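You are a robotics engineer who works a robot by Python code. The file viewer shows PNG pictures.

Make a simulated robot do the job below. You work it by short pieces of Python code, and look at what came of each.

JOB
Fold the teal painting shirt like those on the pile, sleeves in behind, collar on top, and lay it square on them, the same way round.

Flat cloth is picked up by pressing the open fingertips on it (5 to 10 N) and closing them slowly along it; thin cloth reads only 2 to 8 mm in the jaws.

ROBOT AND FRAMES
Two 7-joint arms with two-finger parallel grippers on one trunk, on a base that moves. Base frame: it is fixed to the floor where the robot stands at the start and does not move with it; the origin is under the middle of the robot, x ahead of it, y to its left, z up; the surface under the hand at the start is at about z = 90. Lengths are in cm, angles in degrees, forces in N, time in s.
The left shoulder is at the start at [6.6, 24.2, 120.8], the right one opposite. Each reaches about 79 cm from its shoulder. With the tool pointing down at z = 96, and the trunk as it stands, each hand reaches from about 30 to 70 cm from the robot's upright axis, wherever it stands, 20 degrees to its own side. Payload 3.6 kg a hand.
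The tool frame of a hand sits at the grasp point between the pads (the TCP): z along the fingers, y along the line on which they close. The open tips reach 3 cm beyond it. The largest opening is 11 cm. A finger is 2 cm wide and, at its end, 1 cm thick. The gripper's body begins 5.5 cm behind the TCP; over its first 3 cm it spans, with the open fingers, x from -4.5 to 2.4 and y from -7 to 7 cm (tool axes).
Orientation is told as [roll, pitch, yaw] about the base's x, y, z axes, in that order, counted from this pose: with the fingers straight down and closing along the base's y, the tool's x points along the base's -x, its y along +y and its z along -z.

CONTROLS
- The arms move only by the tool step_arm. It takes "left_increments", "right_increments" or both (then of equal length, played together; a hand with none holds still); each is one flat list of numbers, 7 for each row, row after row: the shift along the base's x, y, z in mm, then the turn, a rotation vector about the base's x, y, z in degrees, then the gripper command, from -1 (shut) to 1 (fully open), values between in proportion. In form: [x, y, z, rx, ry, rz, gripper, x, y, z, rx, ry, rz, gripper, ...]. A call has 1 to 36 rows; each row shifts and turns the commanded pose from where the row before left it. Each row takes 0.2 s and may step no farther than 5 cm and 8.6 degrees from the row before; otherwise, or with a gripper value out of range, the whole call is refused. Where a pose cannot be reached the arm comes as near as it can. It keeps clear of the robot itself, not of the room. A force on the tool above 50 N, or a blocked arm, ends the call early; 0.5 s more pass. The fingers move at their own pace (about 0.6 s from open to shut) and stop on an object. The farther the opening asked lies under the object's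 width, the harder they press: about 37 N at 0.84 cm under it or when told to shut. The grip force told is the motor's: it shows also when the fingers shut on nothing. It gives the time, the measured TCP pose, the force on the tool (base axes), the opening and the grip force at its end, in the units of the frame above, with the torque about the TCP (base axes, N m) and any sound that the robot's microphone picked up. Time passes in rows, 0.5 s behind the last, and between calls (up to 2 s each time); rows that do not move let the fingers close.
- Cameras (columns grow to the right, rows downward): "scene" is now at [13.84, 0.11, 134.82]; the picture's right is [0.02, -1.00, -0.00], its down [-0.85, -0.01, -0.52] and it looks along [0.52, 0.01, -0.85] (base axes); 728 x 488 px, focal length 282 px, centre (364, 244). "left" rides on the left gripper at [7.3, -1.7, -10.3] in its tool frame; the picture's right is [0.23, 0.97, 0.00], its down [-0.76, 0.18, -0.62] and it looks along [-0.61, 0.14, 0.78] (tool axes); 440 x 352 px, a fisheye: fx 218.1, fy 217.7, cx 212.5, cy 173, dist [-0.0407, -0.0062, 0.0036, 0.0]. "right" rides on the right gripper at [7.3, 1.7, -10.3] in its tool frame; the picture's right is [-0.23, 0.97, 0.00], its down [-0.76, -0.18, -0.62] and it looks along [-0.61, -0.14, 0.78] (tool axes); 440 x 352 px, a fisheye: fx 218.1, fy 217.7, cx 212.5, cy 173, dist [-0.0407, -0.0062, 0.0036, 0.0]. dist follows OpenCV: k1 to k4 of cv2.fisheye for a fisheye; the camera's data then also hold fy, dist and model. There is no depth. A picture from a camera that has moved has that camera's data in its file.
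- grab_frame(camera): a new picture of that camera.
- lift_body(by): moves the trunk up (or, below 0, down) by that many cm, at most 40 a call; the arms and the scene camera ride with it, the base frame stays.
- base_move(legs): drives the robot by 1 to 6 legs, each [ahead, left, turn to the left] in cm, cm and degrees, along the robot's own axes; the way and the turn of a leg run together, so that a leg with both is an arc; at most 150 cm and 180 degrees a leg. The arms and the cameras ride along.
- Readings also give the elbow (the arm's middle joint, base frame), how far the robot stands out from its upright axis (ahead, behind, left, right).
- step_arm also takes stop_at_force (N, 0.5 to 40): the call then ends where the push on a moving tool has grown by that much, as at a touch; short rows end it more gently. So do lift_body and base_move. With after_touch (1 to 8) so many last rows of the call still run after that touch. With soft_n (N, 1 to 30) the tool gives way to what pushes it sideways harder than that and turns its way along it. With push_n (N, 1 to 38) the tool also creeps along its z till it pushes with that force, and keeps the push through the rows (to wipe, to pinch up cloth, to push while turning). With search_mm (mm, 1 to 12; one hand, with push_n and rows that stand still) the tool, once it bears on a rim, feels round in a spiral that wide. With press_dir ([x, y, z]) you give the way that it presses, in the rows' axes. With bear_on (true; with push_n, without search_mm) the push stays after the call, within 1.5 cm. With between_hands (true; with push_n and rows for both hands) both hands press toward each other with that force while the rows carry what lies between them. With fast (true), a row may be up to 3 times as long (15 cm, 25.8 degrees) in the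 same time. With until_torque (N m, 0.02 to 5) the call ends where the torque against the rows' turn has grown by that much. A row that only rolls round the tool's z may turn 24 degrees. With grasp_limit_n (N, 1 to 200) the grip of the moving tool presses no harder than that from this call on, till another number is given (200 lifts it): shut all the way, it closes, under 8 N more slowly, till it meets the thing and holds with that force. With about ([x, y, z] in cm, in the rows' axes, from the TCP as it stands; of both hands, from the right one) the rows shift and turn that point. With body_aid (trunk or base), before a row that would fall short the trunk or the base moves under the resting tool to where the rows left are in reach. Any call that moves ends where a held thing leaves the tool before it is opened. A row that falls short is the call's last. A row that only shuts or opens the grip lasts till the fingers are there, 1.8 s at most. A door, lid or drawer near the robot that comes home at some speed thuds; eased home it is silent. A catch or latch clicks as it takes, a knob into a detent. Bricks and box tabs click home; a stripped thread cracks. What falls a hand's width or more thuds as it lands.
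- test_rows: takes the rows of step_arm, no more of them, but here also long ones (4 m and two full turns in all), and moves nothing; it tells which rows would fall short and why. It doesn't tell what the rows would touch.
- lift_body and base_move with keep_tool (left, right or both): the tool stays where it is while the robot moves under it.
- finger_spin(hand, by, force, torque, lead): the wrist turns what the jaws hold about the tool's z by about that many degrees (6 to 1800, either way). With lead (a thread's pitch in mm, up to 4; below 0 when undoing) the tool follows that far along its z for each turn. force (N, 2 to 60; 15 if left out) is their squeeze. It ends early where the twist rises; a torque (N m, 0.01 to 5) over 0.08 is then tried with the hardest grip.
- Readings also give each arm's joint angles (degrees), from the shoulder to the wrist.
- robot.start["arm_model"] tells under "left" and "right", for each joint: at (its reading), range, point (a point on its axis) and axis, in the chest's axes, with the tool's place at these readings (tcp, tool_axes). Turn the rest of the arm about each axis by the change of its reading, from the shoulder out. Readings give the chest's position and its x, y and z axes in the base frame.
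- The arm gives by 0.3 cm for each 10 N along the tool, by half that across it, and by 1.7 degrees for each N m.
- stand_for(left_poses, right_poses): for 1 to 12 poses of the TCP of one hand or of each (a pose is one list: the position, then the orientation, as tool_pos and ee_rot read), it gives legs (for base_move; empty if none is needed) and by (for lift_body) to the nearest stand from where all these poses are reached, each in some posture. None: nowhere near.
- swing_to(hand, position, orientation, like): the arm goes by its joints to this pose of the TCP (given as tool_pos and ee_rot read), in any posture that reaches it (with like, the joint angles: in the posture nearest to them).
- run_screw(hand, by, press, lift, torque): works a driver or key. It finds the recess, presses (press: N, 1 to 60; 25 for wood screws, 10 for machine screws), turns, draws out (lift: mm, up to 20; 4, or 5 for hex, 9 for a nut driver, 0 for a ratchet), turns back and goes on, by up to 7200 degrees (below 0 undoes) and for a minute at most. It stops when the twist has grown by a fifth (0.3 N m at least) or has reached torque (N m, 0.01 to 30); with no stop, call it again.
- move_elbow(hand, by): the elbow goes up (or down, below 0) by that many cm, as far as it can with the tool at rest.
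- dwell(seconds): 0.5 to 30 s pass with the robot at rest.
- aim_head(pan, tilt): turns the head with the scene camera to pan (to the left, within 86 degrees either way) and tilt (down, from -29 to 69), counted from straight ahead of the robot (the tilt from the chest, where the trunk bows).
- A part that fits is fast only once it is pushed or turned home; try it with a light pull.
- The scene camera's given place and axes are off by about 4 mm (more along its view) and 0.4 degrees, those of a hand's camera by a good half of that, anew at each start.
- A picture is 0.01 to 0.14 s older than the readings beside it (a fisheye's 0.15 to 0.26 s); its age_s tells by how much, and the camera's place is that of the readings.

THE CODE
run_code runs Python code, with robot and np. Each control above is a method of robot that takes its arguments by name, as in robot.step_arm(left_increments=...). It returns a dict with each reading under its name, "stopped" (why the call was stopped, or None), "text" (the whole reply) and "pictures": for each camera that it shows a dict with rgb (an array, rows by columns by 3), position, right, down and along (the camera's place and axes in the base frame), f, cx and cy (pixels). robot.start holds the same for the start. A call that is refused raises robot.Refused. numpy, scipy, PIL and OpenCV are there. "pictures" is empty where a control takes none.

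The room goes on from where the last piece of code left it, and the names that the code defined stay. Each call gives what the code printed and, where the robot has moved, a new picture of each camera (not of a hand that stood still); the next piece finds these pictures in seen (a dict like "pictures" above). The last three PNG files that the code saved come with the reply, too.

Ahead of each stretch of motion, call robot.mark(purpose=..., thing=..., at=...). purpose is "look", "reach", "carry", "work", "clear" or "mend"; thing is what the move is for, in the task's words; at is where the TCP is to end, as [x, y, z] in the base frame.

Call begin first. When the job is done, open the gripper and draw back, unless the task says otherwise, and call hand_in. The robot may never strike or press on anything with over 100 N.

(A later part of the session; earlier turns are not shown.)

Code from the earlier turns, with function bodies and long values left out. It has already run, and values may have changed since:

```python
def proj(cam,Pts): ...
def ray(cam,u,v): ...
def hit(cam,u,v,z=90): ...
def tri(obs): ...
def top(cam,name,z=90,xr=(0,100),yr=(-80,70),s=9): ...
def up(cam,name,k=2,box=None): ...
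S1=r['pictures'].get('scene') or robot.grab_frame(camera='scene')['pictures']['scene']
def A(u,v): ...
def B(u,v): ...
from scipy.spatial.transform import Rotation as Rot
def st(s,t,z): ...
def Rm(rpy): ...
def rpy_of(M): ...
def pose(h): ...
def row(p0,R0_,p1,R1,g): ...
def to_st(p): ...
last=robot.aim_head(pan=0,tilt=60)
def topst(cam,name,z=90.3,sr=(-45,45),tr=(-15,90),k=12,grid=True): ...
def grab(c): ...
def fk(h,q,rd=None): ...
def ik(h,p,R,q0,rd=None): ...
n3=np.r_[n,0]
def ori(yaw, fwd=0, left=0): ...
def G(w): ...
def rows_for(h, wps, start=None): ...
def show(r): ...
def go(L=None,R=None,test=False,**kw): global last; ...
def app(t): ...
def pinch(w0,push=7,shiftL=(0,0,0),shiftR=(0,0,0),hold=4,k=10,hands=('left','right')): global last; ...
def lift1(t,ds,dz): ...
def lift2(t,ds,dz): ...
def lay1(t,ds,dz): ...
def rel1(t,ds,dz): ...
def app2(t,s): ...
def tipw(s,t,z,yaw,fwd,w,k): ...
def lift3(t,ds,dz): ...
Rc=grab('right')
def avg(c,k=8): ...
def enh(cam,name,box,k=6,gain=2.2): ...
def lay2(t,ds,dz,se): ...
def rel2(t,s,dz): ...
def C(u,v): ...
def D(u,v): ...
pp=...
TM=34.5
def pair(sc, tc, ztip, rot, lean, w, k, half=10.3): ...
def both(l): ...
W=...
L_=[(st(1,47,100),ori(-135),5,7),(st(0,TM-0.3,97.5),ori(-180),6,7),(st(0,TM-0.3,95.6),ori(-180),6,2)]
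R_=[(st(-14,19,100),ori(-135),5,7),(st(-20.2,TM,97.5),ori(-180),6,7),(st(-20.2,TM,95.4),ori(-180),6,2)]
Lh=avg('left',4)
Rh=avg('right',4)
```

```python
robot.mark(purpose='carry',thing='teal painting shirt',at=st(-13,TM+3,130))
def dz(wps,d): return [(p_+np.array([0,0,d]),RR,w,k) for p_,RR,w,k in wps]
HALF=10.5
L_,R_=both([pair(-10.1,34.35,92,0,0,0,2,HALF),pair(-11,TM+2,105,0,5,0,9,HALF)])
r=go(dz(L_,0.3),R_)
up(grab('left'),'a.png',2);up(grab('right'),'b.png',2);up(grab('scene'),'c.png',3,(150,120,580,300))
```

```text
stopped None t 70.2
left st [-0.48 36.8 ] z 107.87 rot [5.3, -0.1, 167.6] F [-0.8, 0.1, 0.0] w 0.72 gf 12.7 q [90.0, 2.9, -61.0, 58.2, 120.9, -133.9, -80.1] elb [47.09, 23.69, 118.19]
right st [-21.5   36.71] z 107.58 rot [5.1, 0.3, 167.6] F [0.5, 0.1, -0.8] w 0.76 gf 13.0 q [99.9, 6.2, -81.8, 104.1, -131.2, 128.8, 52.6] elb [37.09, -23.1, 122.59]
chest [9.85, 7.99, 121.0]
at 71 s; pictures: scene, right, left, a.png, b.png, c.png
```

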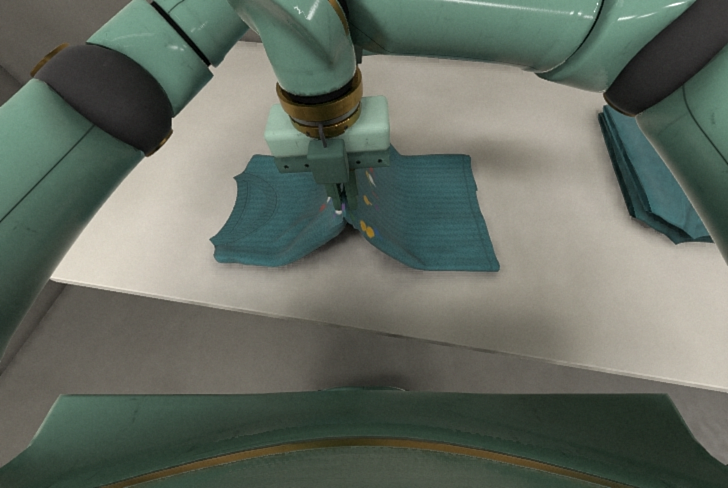

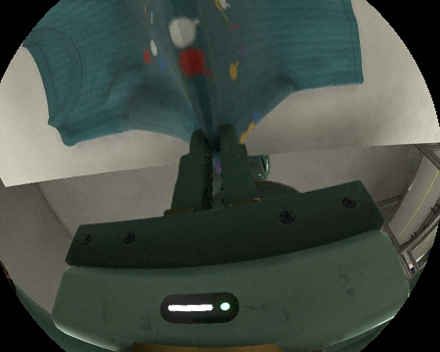

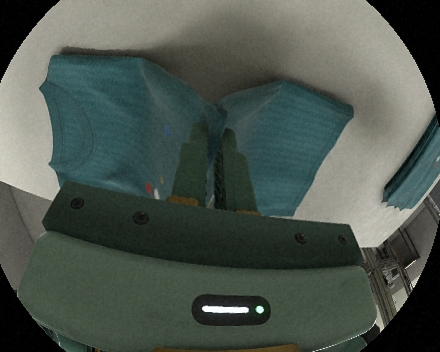

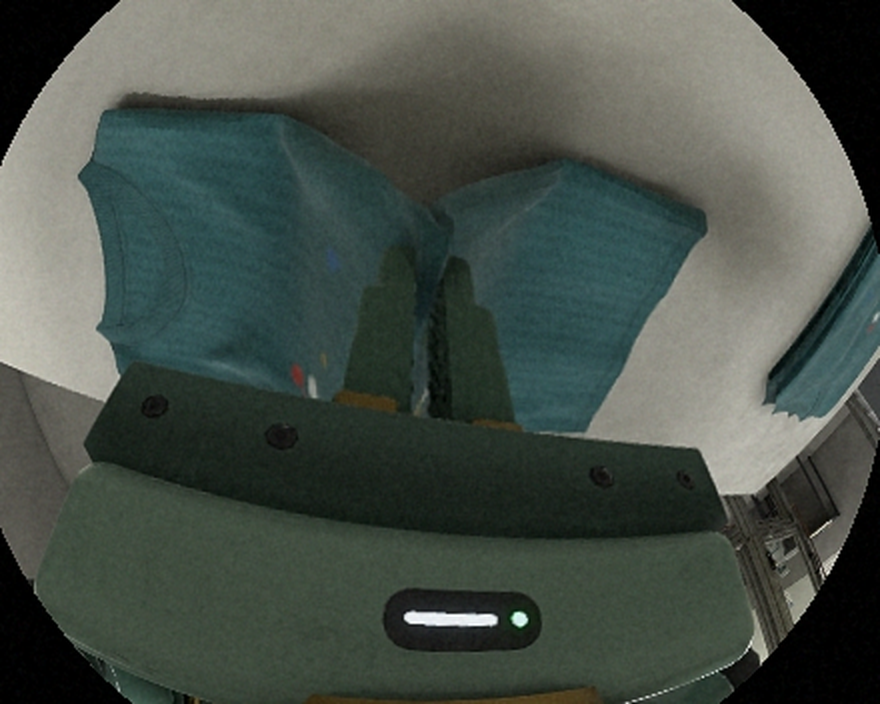

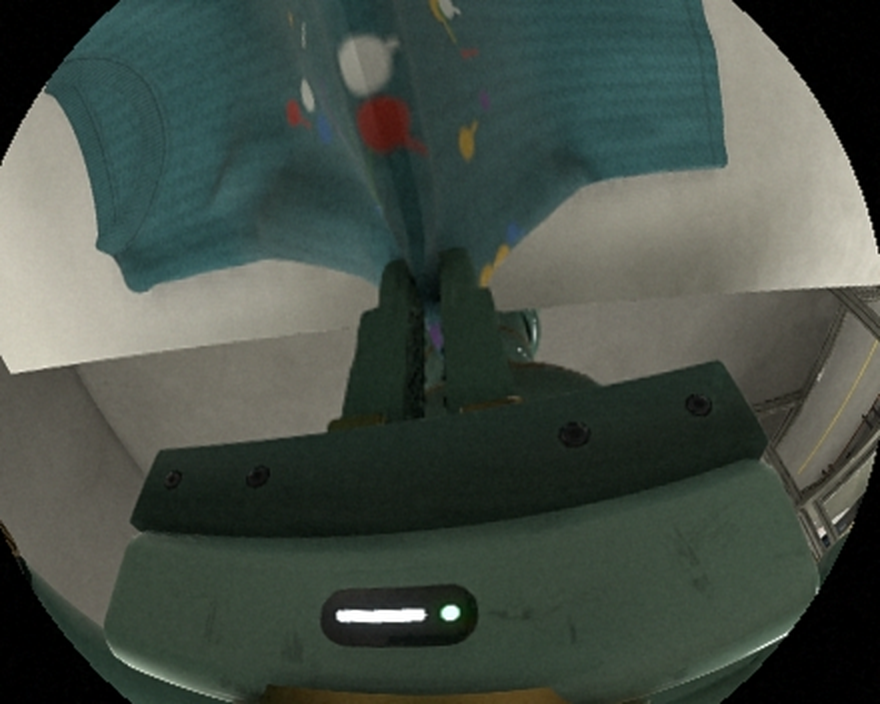

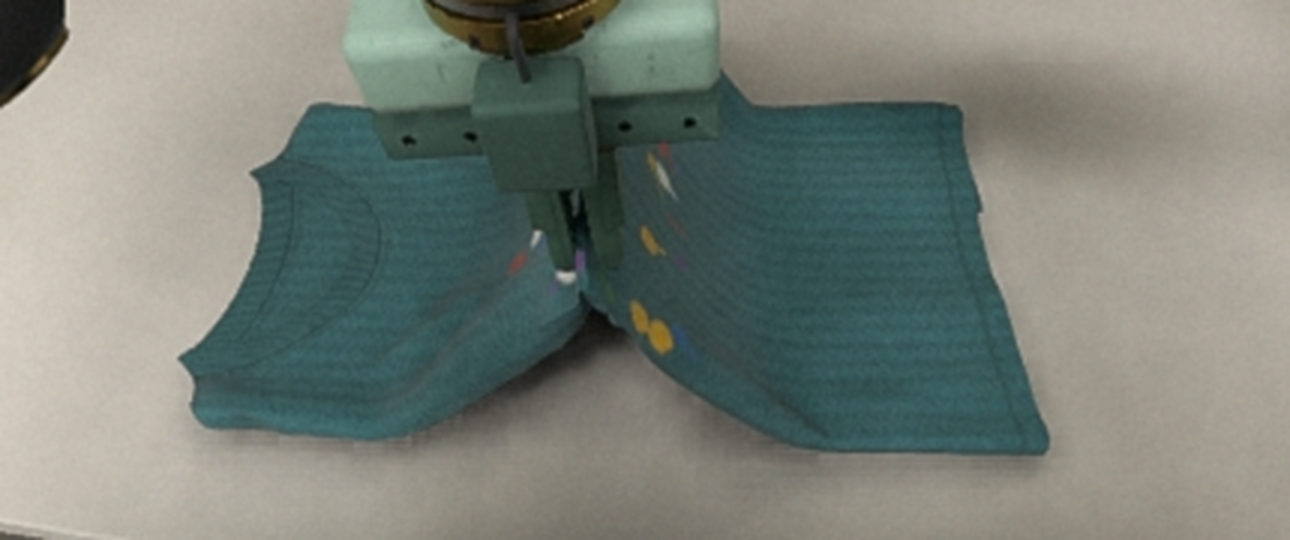

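```python
L_,R_=both([pair(-12.5,TM+3,116,0,10,0,8,HALF),pair(-14,TM+3,126.5,0,15,0,11,HALF)])
go(dz(L_,0.3),R_,test=True)
r=go(dz(L_,0.3),R_)
up(grab('left'),'a.png',2);up(grab('right'),'b.png',2);up(grab('scene'),'c.png',3,(150,0,580,300))
```

```text
every row is in reach
stopped None t 74.8
left st [-3.5  38.24] z 129.62 rot [14.5, -0.1, 167.6] F [-1.1, 0.0, -0.2] w 0.68 gf 11.9 q [116.8, 4.0, -63.9, 46.2, 156.4, -147.2, -70.1] elb [45.1, 24.7, 132.49]
right st [-24.5   38.21] z 129.45 rot [15.1, -0.3, 167.6] F [1.2, 0.0, -0.8] w 0.76 gf 12.3 q [140.4, -3.8, -88.0, 77.2, -108.7, 148.0, 24.5] elb [29.7, -15.9, 142.09]
chest [9.82, 7.97, 121.05]
at 76 s; pictures: scene, right, left, a.png, b.png, c.png
```

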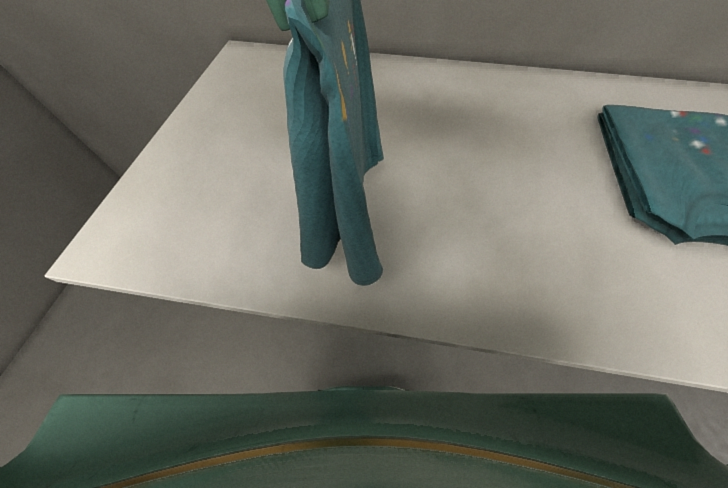

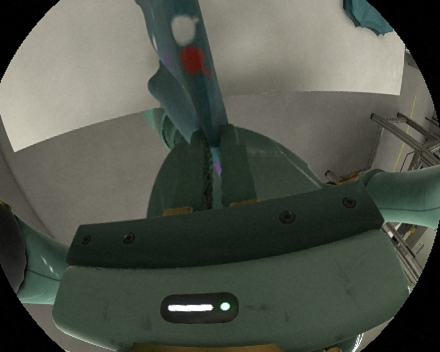

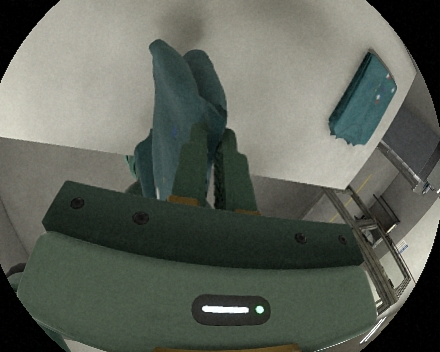

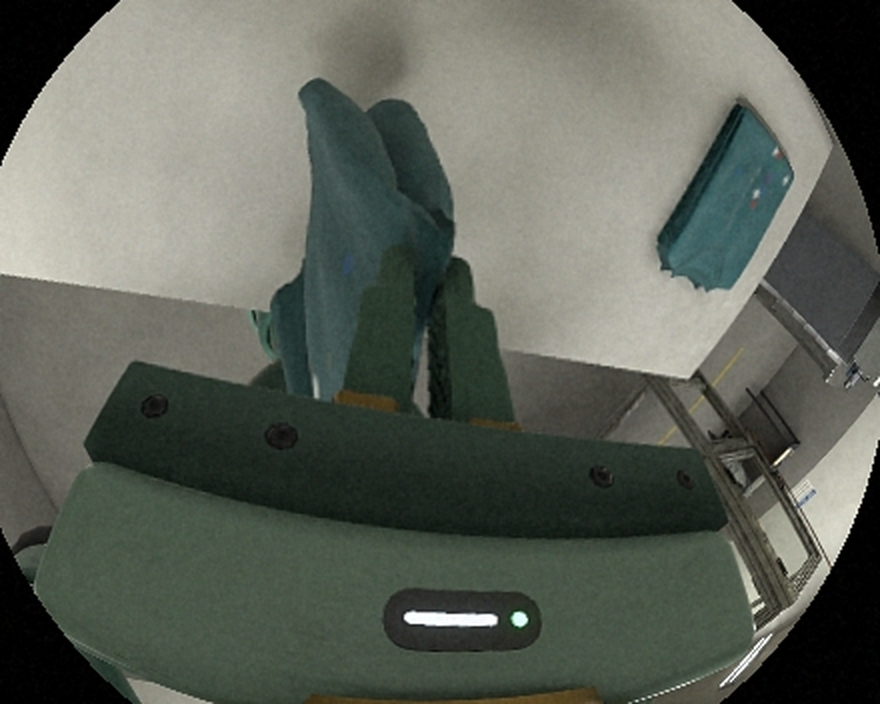

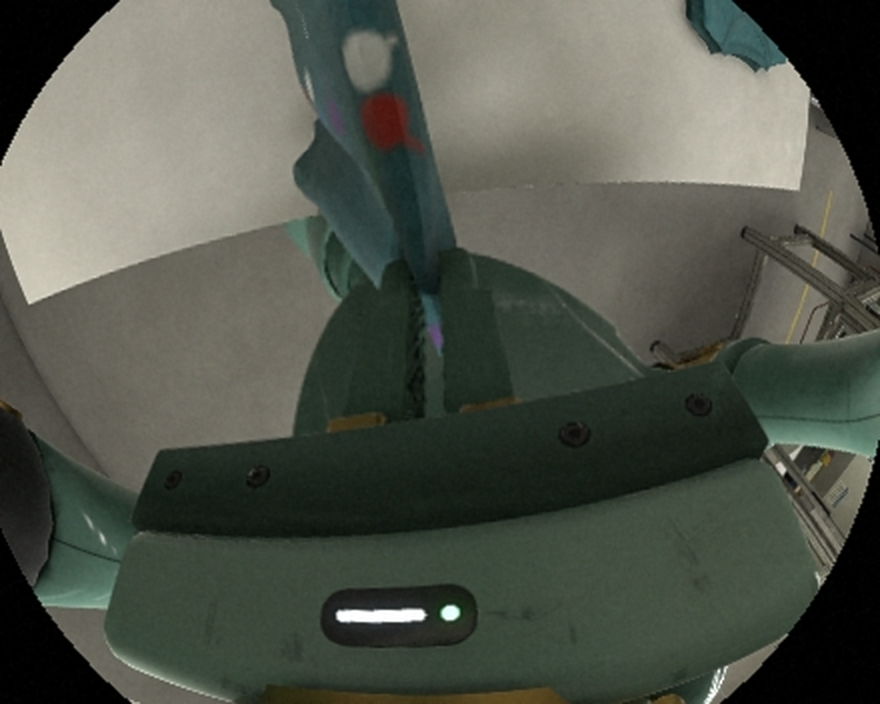

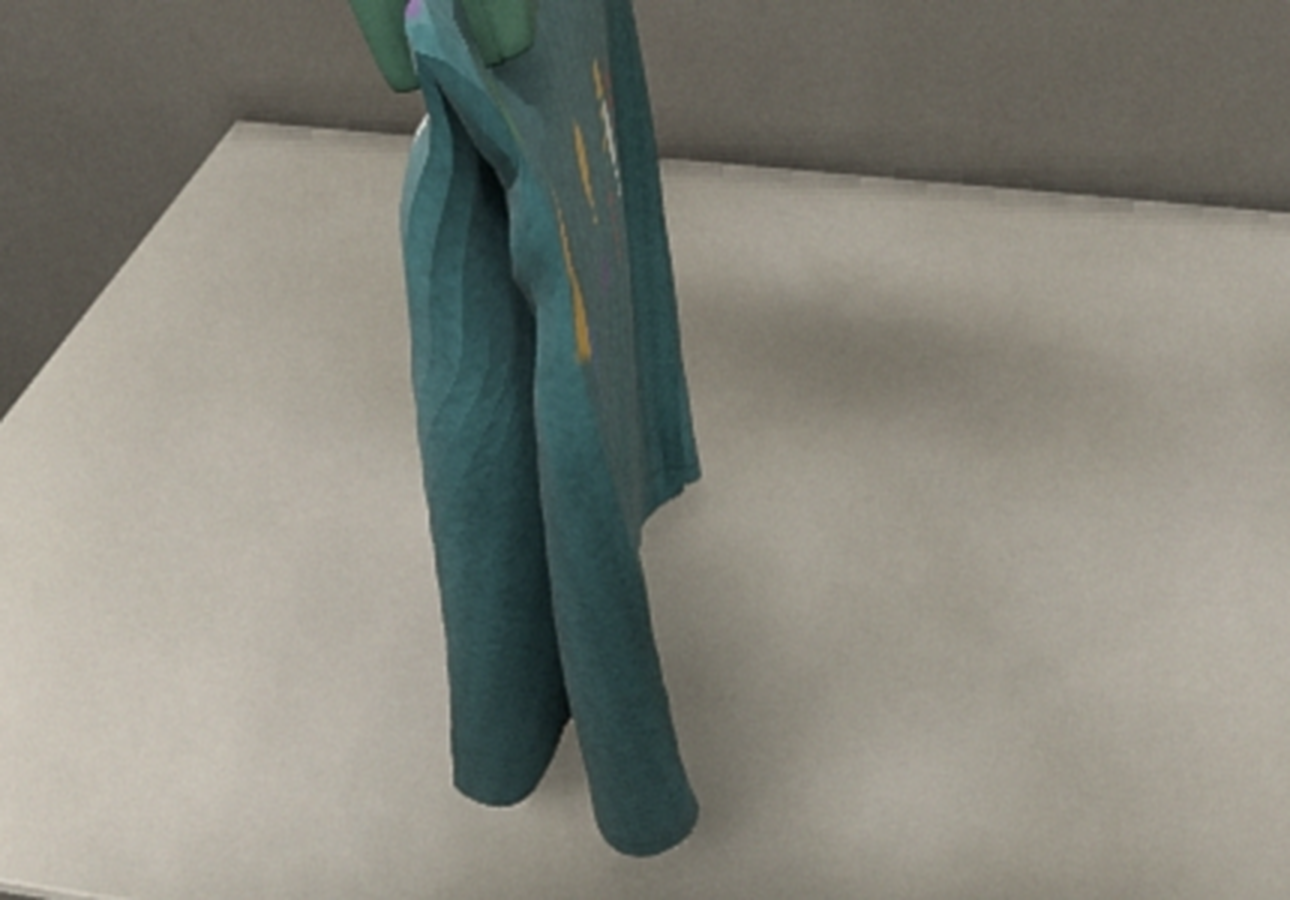

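```python
Lh=grab('left');Rh=grab('right')
for uv in [(657,348),(745,232),(797,232),(737,338)]: print('R',uv,hit(Rh,uv[0]/2,uv[1]/2,z=0))
for uv in [(648,377),(697,375),(605,437),(760,285),(835,375)]: print('L',uv,hit(Lh,uv[0]/2,uv[1]/2,z=0))
print('table corner',hit(Rh,400,95,z=90),hit(Lh,690/2,377/2,z=90),'edge',hit(Rh,250,93,90),hit(Rh,300,92,90))
up(Rh,'a.png',6,(300,60,440,260));up(Lh,'b.png',6,(280,90,440,330))
```

```text
R (657, 348) [-144.88  -94.82    0.  ]
R (745, 232) [-103.65 -175.75    0.  ]
R (797, 232) [-135.08 -247.57    0.  ]
R (737, 338) [-191.76 -172.97    0.  ]
L (648, 377) [-119.63 -189.33    0.  ]
L (697, 375) [-134.01 -251.46    0.  ]
L (605, 437) [-180.69 -175.62    0.  ]
L (760, 285) [ -51.23 -280.24    0.  ]
L (835, 375) [-279.4  -788.53    0.  ]
table corner [ -6.26 -85.79  90.  ] [ -3.53 -83.28  90.  ] edge [24.37 -9.82 90.  ] [ 17.9  -24.35  90.  ]
at 76 s; pictures: a.png, b.png
```

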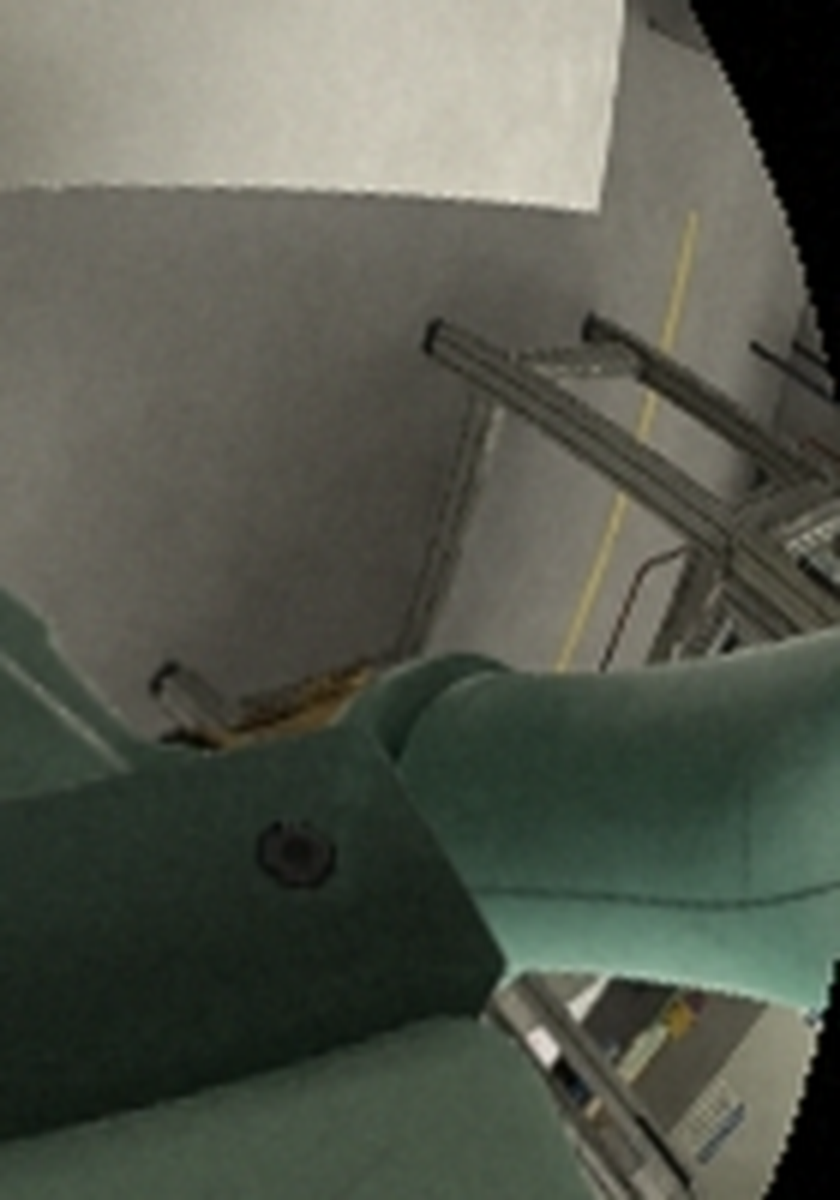

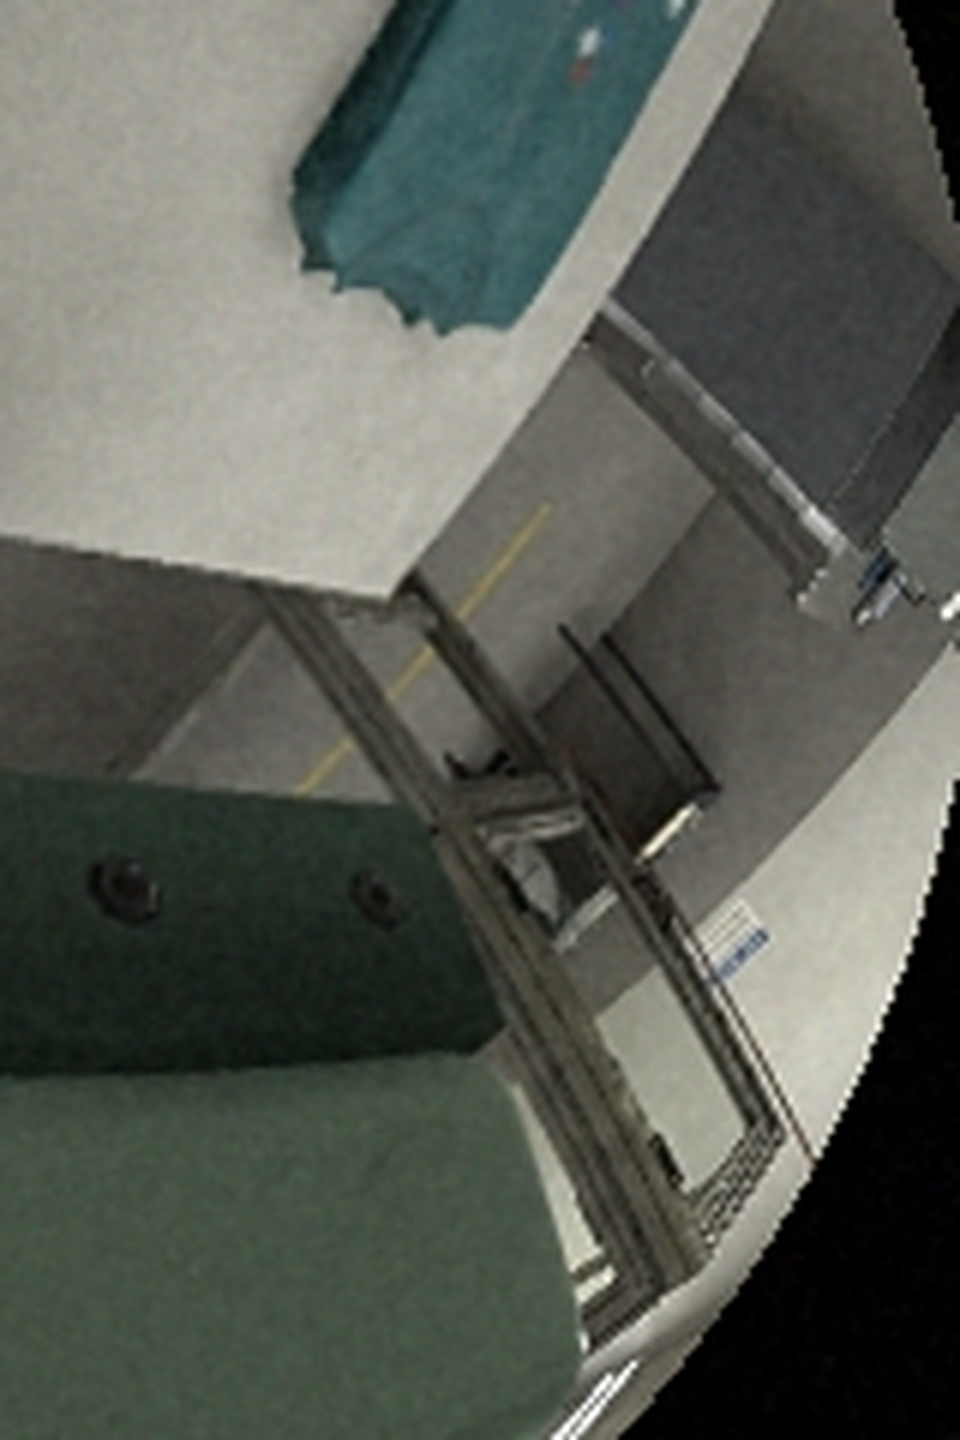

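```python
pa=np.array([np.cos(np.radians(-19.5)),np.sin(np.radians(-19.5))]);pb=np.array([-pa[1],pa[0]])
FARM=np.array([60.2,-71.9])
stand=FARM-77.6*pa
print('stand',stand,'from edge',(np.array([11.43,-40.77])-stand)@np.array([0.931,-0.365]))
robot.mark(purpose='carry',thing='teal painting shirt',at=[*(stand+43*pa),134])
W=[pair(-14.5,TM+2.5,128,5,16,0,3,HALF)]+[pair(-14.5,TM+2.5-2.75*f,128+3.5*f,5+80*f,16+16*f,0,3,HALF) for f in np.linspace(0,1,7)[1:]]+[pair(-14.5,34.25,131.5,90.3,33,0,3,HALF)]
L_,R_=both(W)
go(dz(L_,0.3),R_,test=True)
r=go(dz(L_,0.3),R_)
x0,y0,h0=last['robot x, y, heading']
dh=-19.5-h0;hm=np.radians(h0+dh/2);dv=stand-np.array([x0,y0])
leg=[float(dv@[np.cos(hm),np.sin(hm)]),float(dv@[-np.sin(hm),np.cos(hm)]),float(dh)];print(leg)
up(grab('scene'),'c.png',2)
```

```text
stand [-12.95 -46.  ] from edge 20.789125589786412
every row is in reach
stopped None t 80.9
left st [-16.19  44.72] z 134.31 rot [33.5, 0.1, -102.3] F [-0.5, -0.4, -1.0] w 0.68 gf 11.4 q [144.7, 30.3, -87.2, 105.6, 144.3, -118.4, 26.2] elb [38.19, 40.1, 141.89]
right st [-16.06  23.74] z 133.95 rot [33.1, 0.0, -102.5] F [-0.5, 0.2, -0.7] w 0.68 gf 9.7 q [147.1, 31.1, -90.7, 106.3, -112.1, 114.8, -52.1] elb [21.58, -33.21, 142.4]
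chest [9.84, 7.99, 121.05]
[-2.4956897256928148, -57.87265995126376, -7.4]
at 81 s; pictures: scene, right, left, c.png
```

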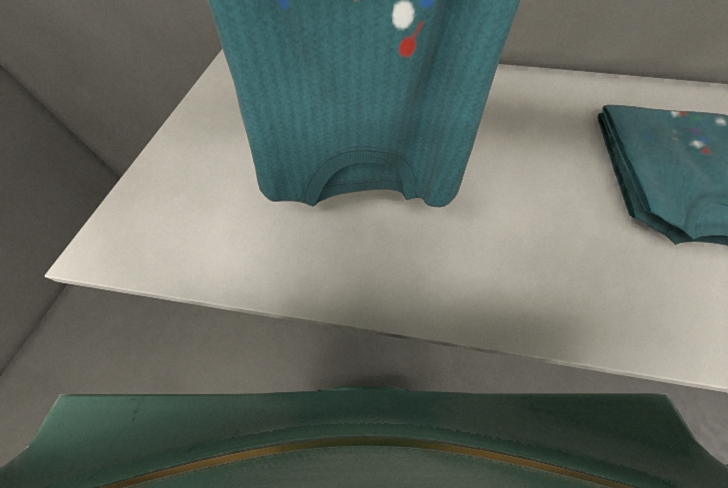

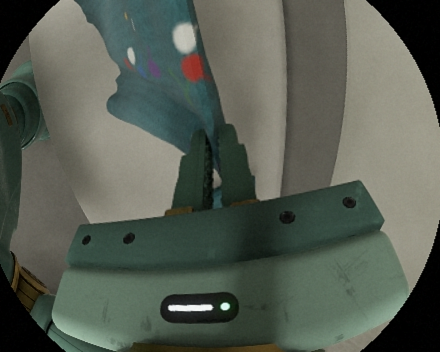

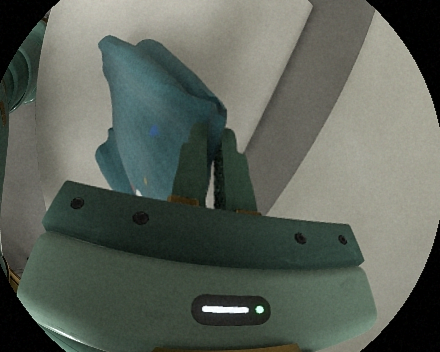

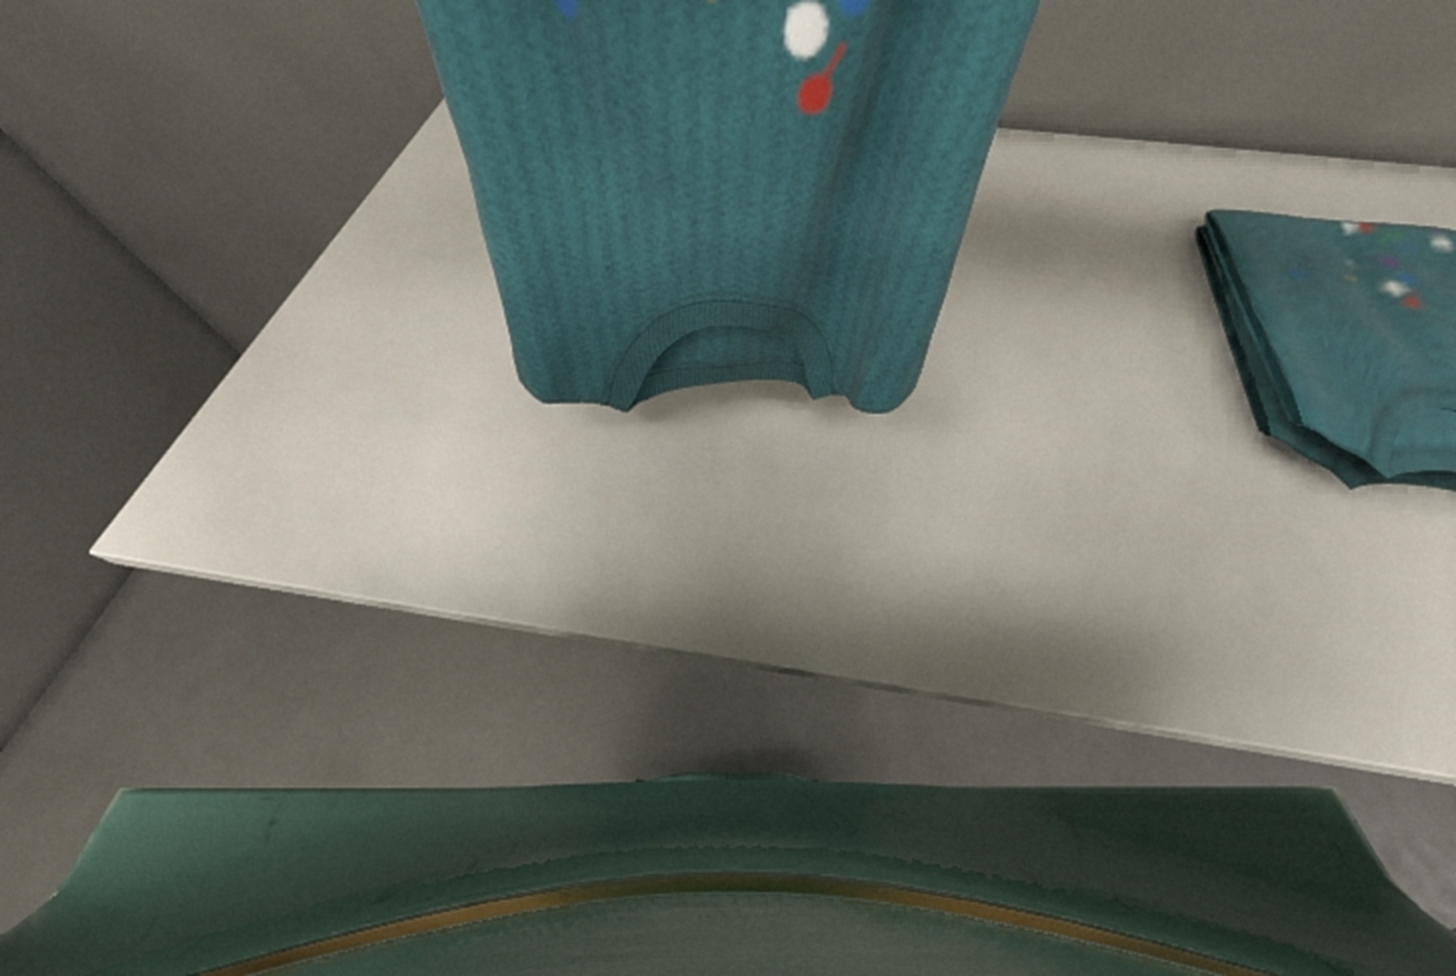

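```python
last=robot.base_move(legs=[leg]);show(last);print(last['robot x, y, heading'])
Sp=avg('scene',4);Lp=avg('left',4);Rp=avg('right',4)
up(Sp,'a.png',3,(150,0,580,330));up(Lp,'b.png',3);up(Rp,'c.png',3)
```

```text
stopped None t 86.5
left st [-21.37 -18.76] z 134.32 rot [33.4, 0.1, -109.7] F [-0.5, -0.3, -0.4] w 0.68 gf 11.2 q [144.9, 30.2, -87.5, 105.5, 144.4, -118.4, 26.5] elb [23.6, -19.7, 141.89]
right st [-24.11 -39.64] z 133.94 rot [33.1, 0.0, -110.3] F [-0.6, 0.3, -0.7] w 0.68 gf 10.2 q [147.1, 31.1, -90.7, 106.3, -112.1, 114.8, -52.1] elb [-2.8, -89.99, 142.41]
chest [-8.86, -47.62, 121.07]
[-13.47, -46.27, -19.7]
at 87 s; pictures: scene, right, left, a.png, b.png, c.png
```

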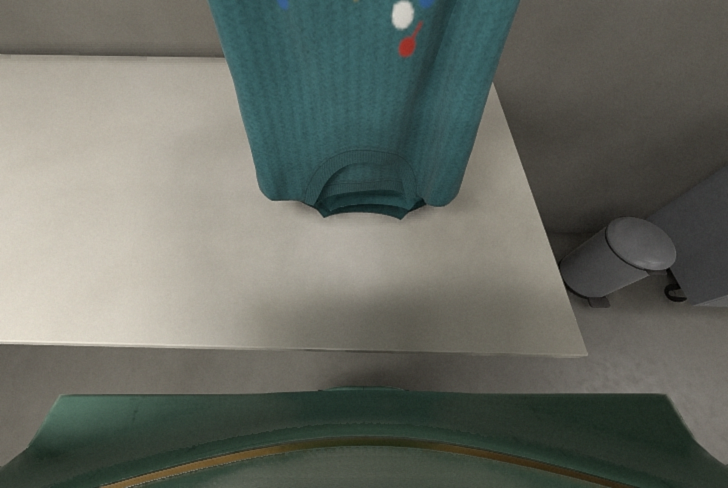

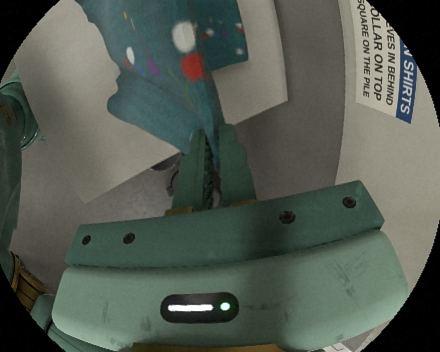

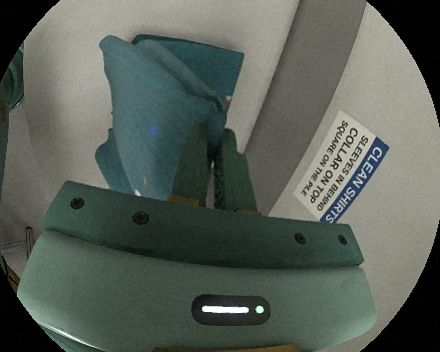

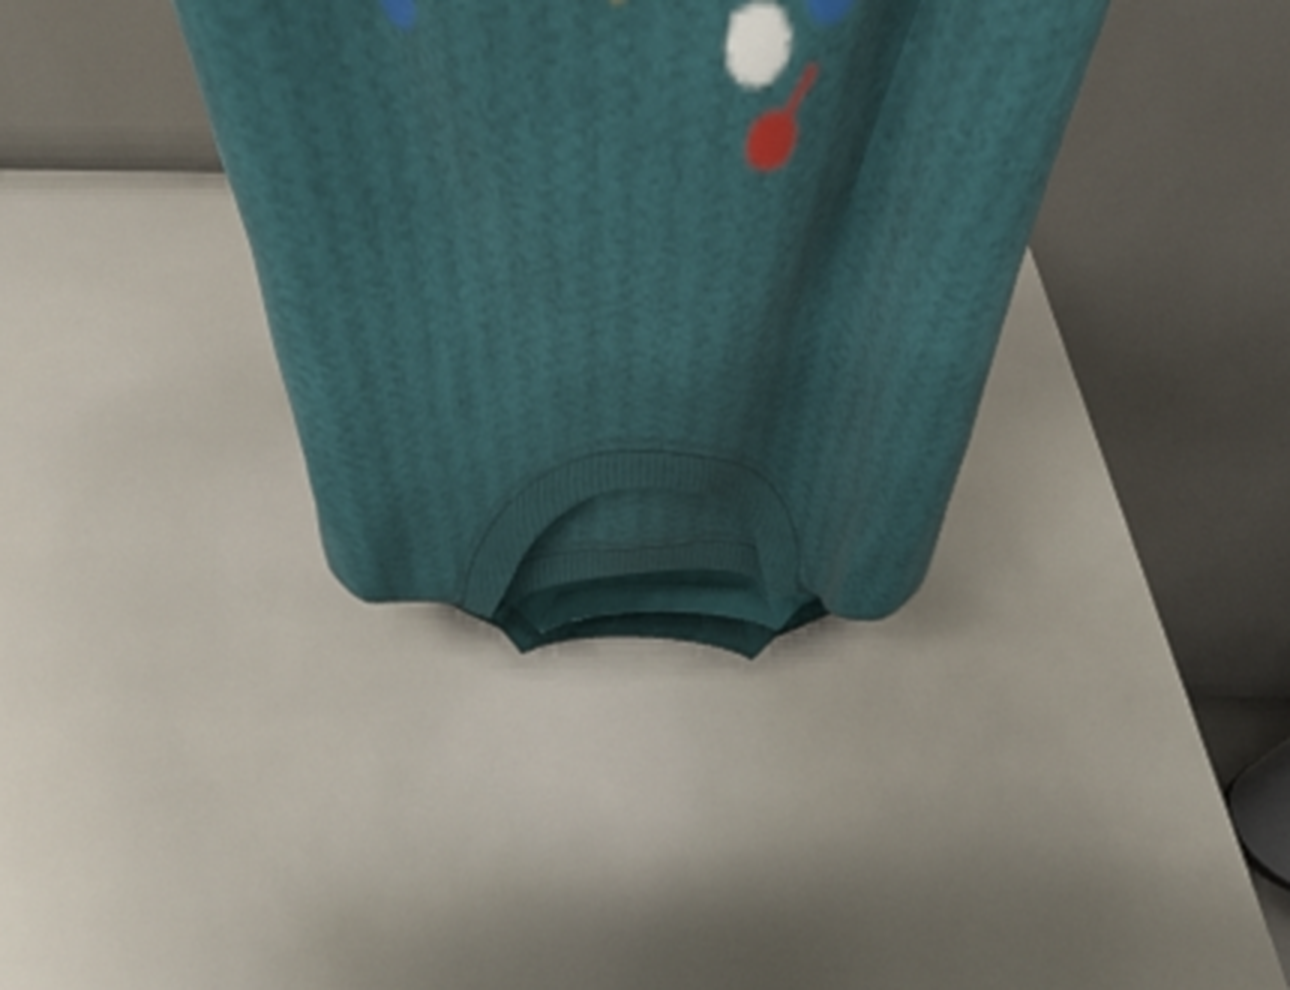

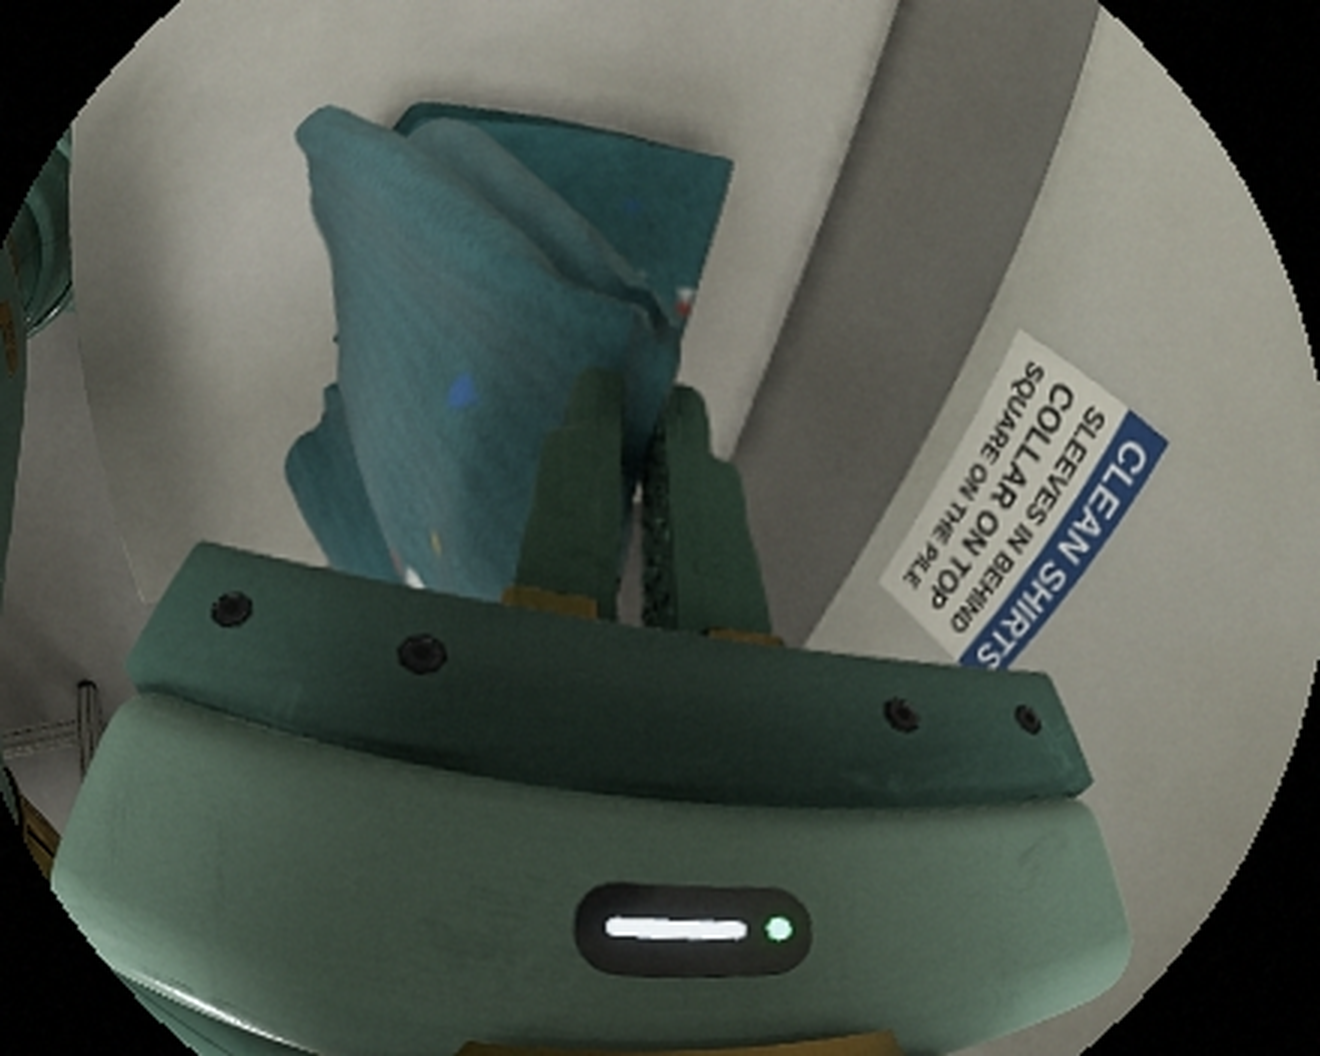

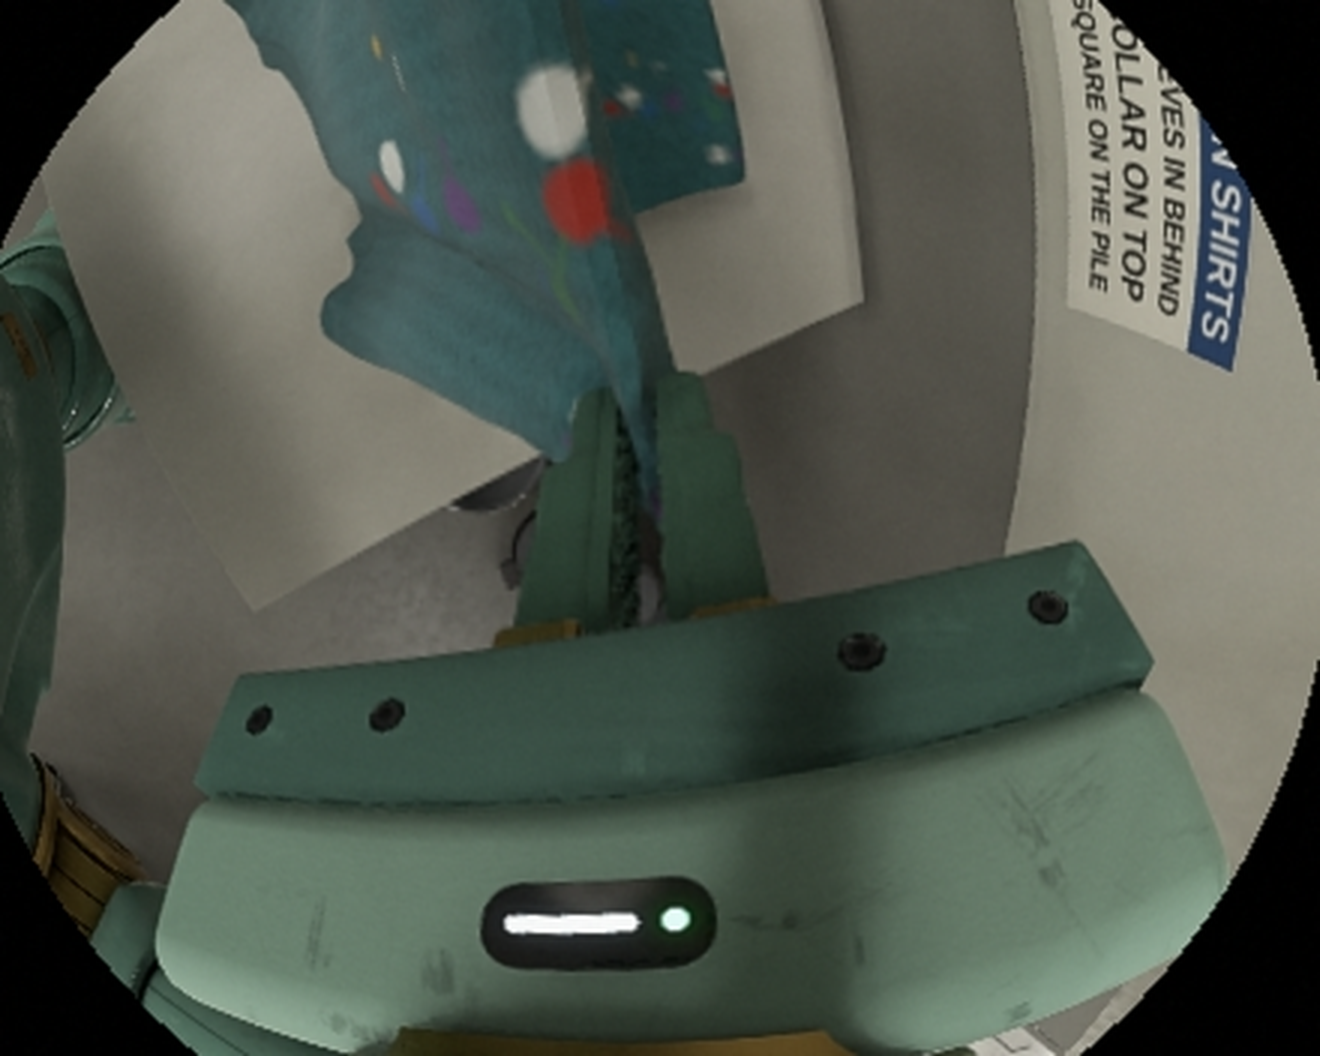

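```python
def uvz(p): p=np.array(p);return np.array([(p[:2]-FARM)@pa,(p[:2]-FARM)@pb,p[2]])
def E(u,v):return (Sp,150+u/3-0.5,v/3-0.5)
def Fl(u,v):return (Lp,u/3-0.5,v/3-0.5)
def Fr(u,v):return (Rp,u/3-0.5,v/3-0.5)
q={'farL':list(pp['farL'])+[Fl(735,161)],'farR':[A(635,100),B(280,1030),Fr(746,181)],'white':list(pp['white'])+[Fr(628,96)],'red':list(pp['red'])+[Fr(612,108)],
'white2':list(pp['white2'])+[Fr(718,154)],'white3':list(pp['white3'])+[Fr(716,76),Fl(685,294)],'blue':list(pp['blue'])+[Fl(631,205)],
'neckL':list(pp['neckL'])+[E(541,633)],'neckR':list(pp['neckR'])+[E(778,632)],'neckL2':list(pp['neckL2'])+[E(523,654)],'neckR2':[A(1033,682),B(192,147),E(753,659)],'shL2':list(pp['shL2'])+[Fl(415,103)],'shL':pp['shL'],'shR':pp['shR']}
for k,o in q.items():
    p_,e=tri(list(o));print(k,uvz(p_),np.round(e,2))
print('hang')
for k,o in {'neckR':[E(790,600),Fl(330,385),Fr(348,238)],'shR':[E(880,620),Fl(287,465),Fr(322,315)],'shL':[E(368,602),Fl(297,133)],'red':[E(771,141),Fl(398,566),Fr(382,190)],'blue':[E(398,8),Fl(460,392)]}.items():
    p_,e=tri(o);print(k,uvz(p_),np.round(e,2))
for z in(98,99,100):print('hem L',uvz(hit(*Fl(415,135),z)),uvz(hit(*Fl(450,118),z)))
for h in('left','right'):
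    p_,R_=pose(h);print(h,uvz(p_+3*R_[:,2]))
print(uvz([-13.47,-46.27,0]))
```

```text
farL [ 1.31 12.41 94.36] [0.32 0.35 0.51 0.17]
farR [  2.22 -15.72  93.52] [0.51 0.42 0.17]
white [-8.2  -4.41 93.3 ] [0.54 0.56 0.36 0.39]
red [-10.25  -5.18  93.39] [0.5  0.65 0.37 0.3 ]
white2 [ -0.69 -12.    93.99] [0.64 0.74 0.42 0.37]
white3 [ 1.54 -3.72 93.26] [0.82 0.42 0.57 0.41 0.75 0.89]
blue [-9.42  6.79 95.03] [0.32 0.25 0.56 0.2  0.41]
neckL [-32.53   5.92  92.42] [0.05 0.27 0.14 0.11]
neckR [-32.58  -8.69  92.56] [0.29 0.32 0.12]
neckL2 [-32.82   7.29  90.7 ] [0.15 0.29 0.1  0.13]
neckR2 [-33.4  -7.3  90.6] [0.17 0.36 0.2 ]
shL2 [-28.54  14.09  91.95] [0.18 0.2  0.55 0.77]
shL [-29.29  13.51  94.85] [0.09 0.23 0.19]
shR [-29.48 -13.51  94.7 ] [0.11 0.11]
hang
neckR [-35.23  -7.72  98.19] [0.87 0.81 0.09]
shR [-39.32 -11.28 101.99] [0.61 0.66 0.39]
shL [-39.05  12.68 103.47] [0.29 0.29]
red [-36.26  -4.37 121.36] [0.34 0.58 0.41]
blue [-35.4    6.4  124.48] [0.22 0.22]
hem L [-30.54  11.88  98.  ] [-28.24  13.18  98.  ]
hem L [-30.82  12.    99.  ] [-28.57  13.27  99.  ]
hem L [-31.09  12.12 100.  ] [-28.9   13.36 100.  ]
left [-34.03   9.85 131.82]
right [-34.2  -11.23 131.43]
[-78.    -0.43   0.  ]
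at 87 s; pictures: none, as the robot has not moved
```

```python
print('table FR corner',uvz(hit(S1,965/2-.25,254/2-.25,90)),uvz(hit(*B(215,1197),90)),uvz(hit(*Fr(863,301),90)))
print('table NR corner',uvz(hit(Sp,587,355,90)),uvz(hit(*Fr(254,611),90)),uvz(hit(*Fl(143,603),90)),uvz(hit(Rh,400,95,z=90)))
print('far edge',[uvz(hit(*Fl(u,v),90)) for u,v in [(898,0),(805,270),(735,455)]],[uvz(hit(*Fr(u,v),90)) for u,v in[(820,0),(850,160)]],uvz(hit(*E(100,171),90)),uvz(hit(S1,400,137,90)))
for k in('white','white2','white3','blue','farL','farR'):
    print(k)
    for z in(93,94,95): print('  ',z,[uvz(hit(*o,z))[:2] for o in q[k]])
```

```text
table FR corner [ 23.12 -37.24  90.  ] [ 21.19 -36.41  90.  ] [ 21.28 -36.62  90.  ]
table NR corner [-57.65 -33.57  90.  ] [-57.58 -33.5   90.  ] [-58.06 -32.24  90.  ] [-58.01 -35.27  90.  ]
far edge [array([23.23, 39.61, 90.  ]), array([21.96, -0.1 , 90.  ]), array([ 21.16, -29.06,  90.  ])] [array([22.96,  3.87, 90.  ]), array([ 22.36, -17.52,  90.  ])] [26.61 52.99 90.  ] [26.18 -2.18 90.  ]
white
   93 [array([-7.06, -4.79]), array([-8.65, -4.56]), array([-7.26, -5.  ]), array([-8.32, -4.7 ])]
   94 [array([-8.42, -3.6 ]), array([-9.54, -3.38]), array([-8.65, -3.45]), array([-8.94, -4.68])]
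   95 [array([-9.78, -2.41]), array([-10.44,  -2.19]), array([-10.04,  -1.9 ]), array([-9.57, -4.67])]
white2
   93 [array([  1.86, -13.59]), array([ -0.62, -13.05]), array([  1.45, -13.78]), array([ -0.19, -12.44])]
   94 [array([  0.29, -12.2 ]), array([ -1.73, -11.63]), array([ -0.15, -12.01]), array([ -0.98, -12.27])]
   95 [array([ -1.27, -10.8 ]), array([ -2.85, -10.22]), array([ -1.75, -10.25]), array([ -1.76, -12.1 ])]
white3
   93 [array([ 3.31, -4.28]), array([ 1.45, -4.22]), array([ 2.94, -4.47]), array([ 1.23, -3.8 ]), array([ 1.83, -4.47]), array([ 0.89, -3.02])]
   94 [array([ 1.71, -3.1 ]), array([ 0.28, -3.05]), array([ 1.31, -2.94]), array([ 0.02, -2.58]), array([ 1.01, -4.46]), array([-0.  , -2.61])]
   95 [array([ 0.12, -1.92]), array([-0.89, -1.87]), array([-0.32, -1.4 ]), array([-1.19, -1.36]), array([ 0.18, -4.45]), array([-0.89, -2.2 ])]
blue
   93 [array([-6.1 ,  4.71]), array([-7.78,  4.78]), array([-6.04,  4.4 ]), array([-7.76,  4.92]), array([-8.34,  6.08])]
   94 [array([-7.48,  5.68]), array([-8.7 ,  5.71]), array([-7.46,  5.72]), array([-8.71,  5.88]), array([-9.05,  6.3 ])]
   95 [array([-8.87,  6.66]), array([-9.62,  6.64]), array([-8.88,  7.05]), array([-9.66,  6.85]), array([-9.75,  6.53])]
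farL
   93 [array([ 4.03, 11.28]), array([ 3.98, 10.93]), array([ 2.33, 11.29]), array([ 2.44, 12.13])]
   94 [array([ 2.42, 12.1 ]), array([ 2.32, 12.1 ]), array([ 1.08, 12.07]), array([ 1.51, 12.24])]
   95 [array([ 0.8 , 12.92]), array([ 0.67, 13.27]), array([-0.16, 12.85]), array([ 0.59, 12.34])]
farR
   93 [array([  3.99, -16.92]), array([  2.19, -15.95]), array([  2.53, -15.97])]
   94 [array([  2.38, -15.45]), array([  1.  , -14.46]), array([  1.69, -15.73])]
   95 [array([  0.76, -13.98]), array([ -0.19, -12.96]), array([  0.85, -15.49])]
at 87 s; pictures: none, as the robot has not moved
```

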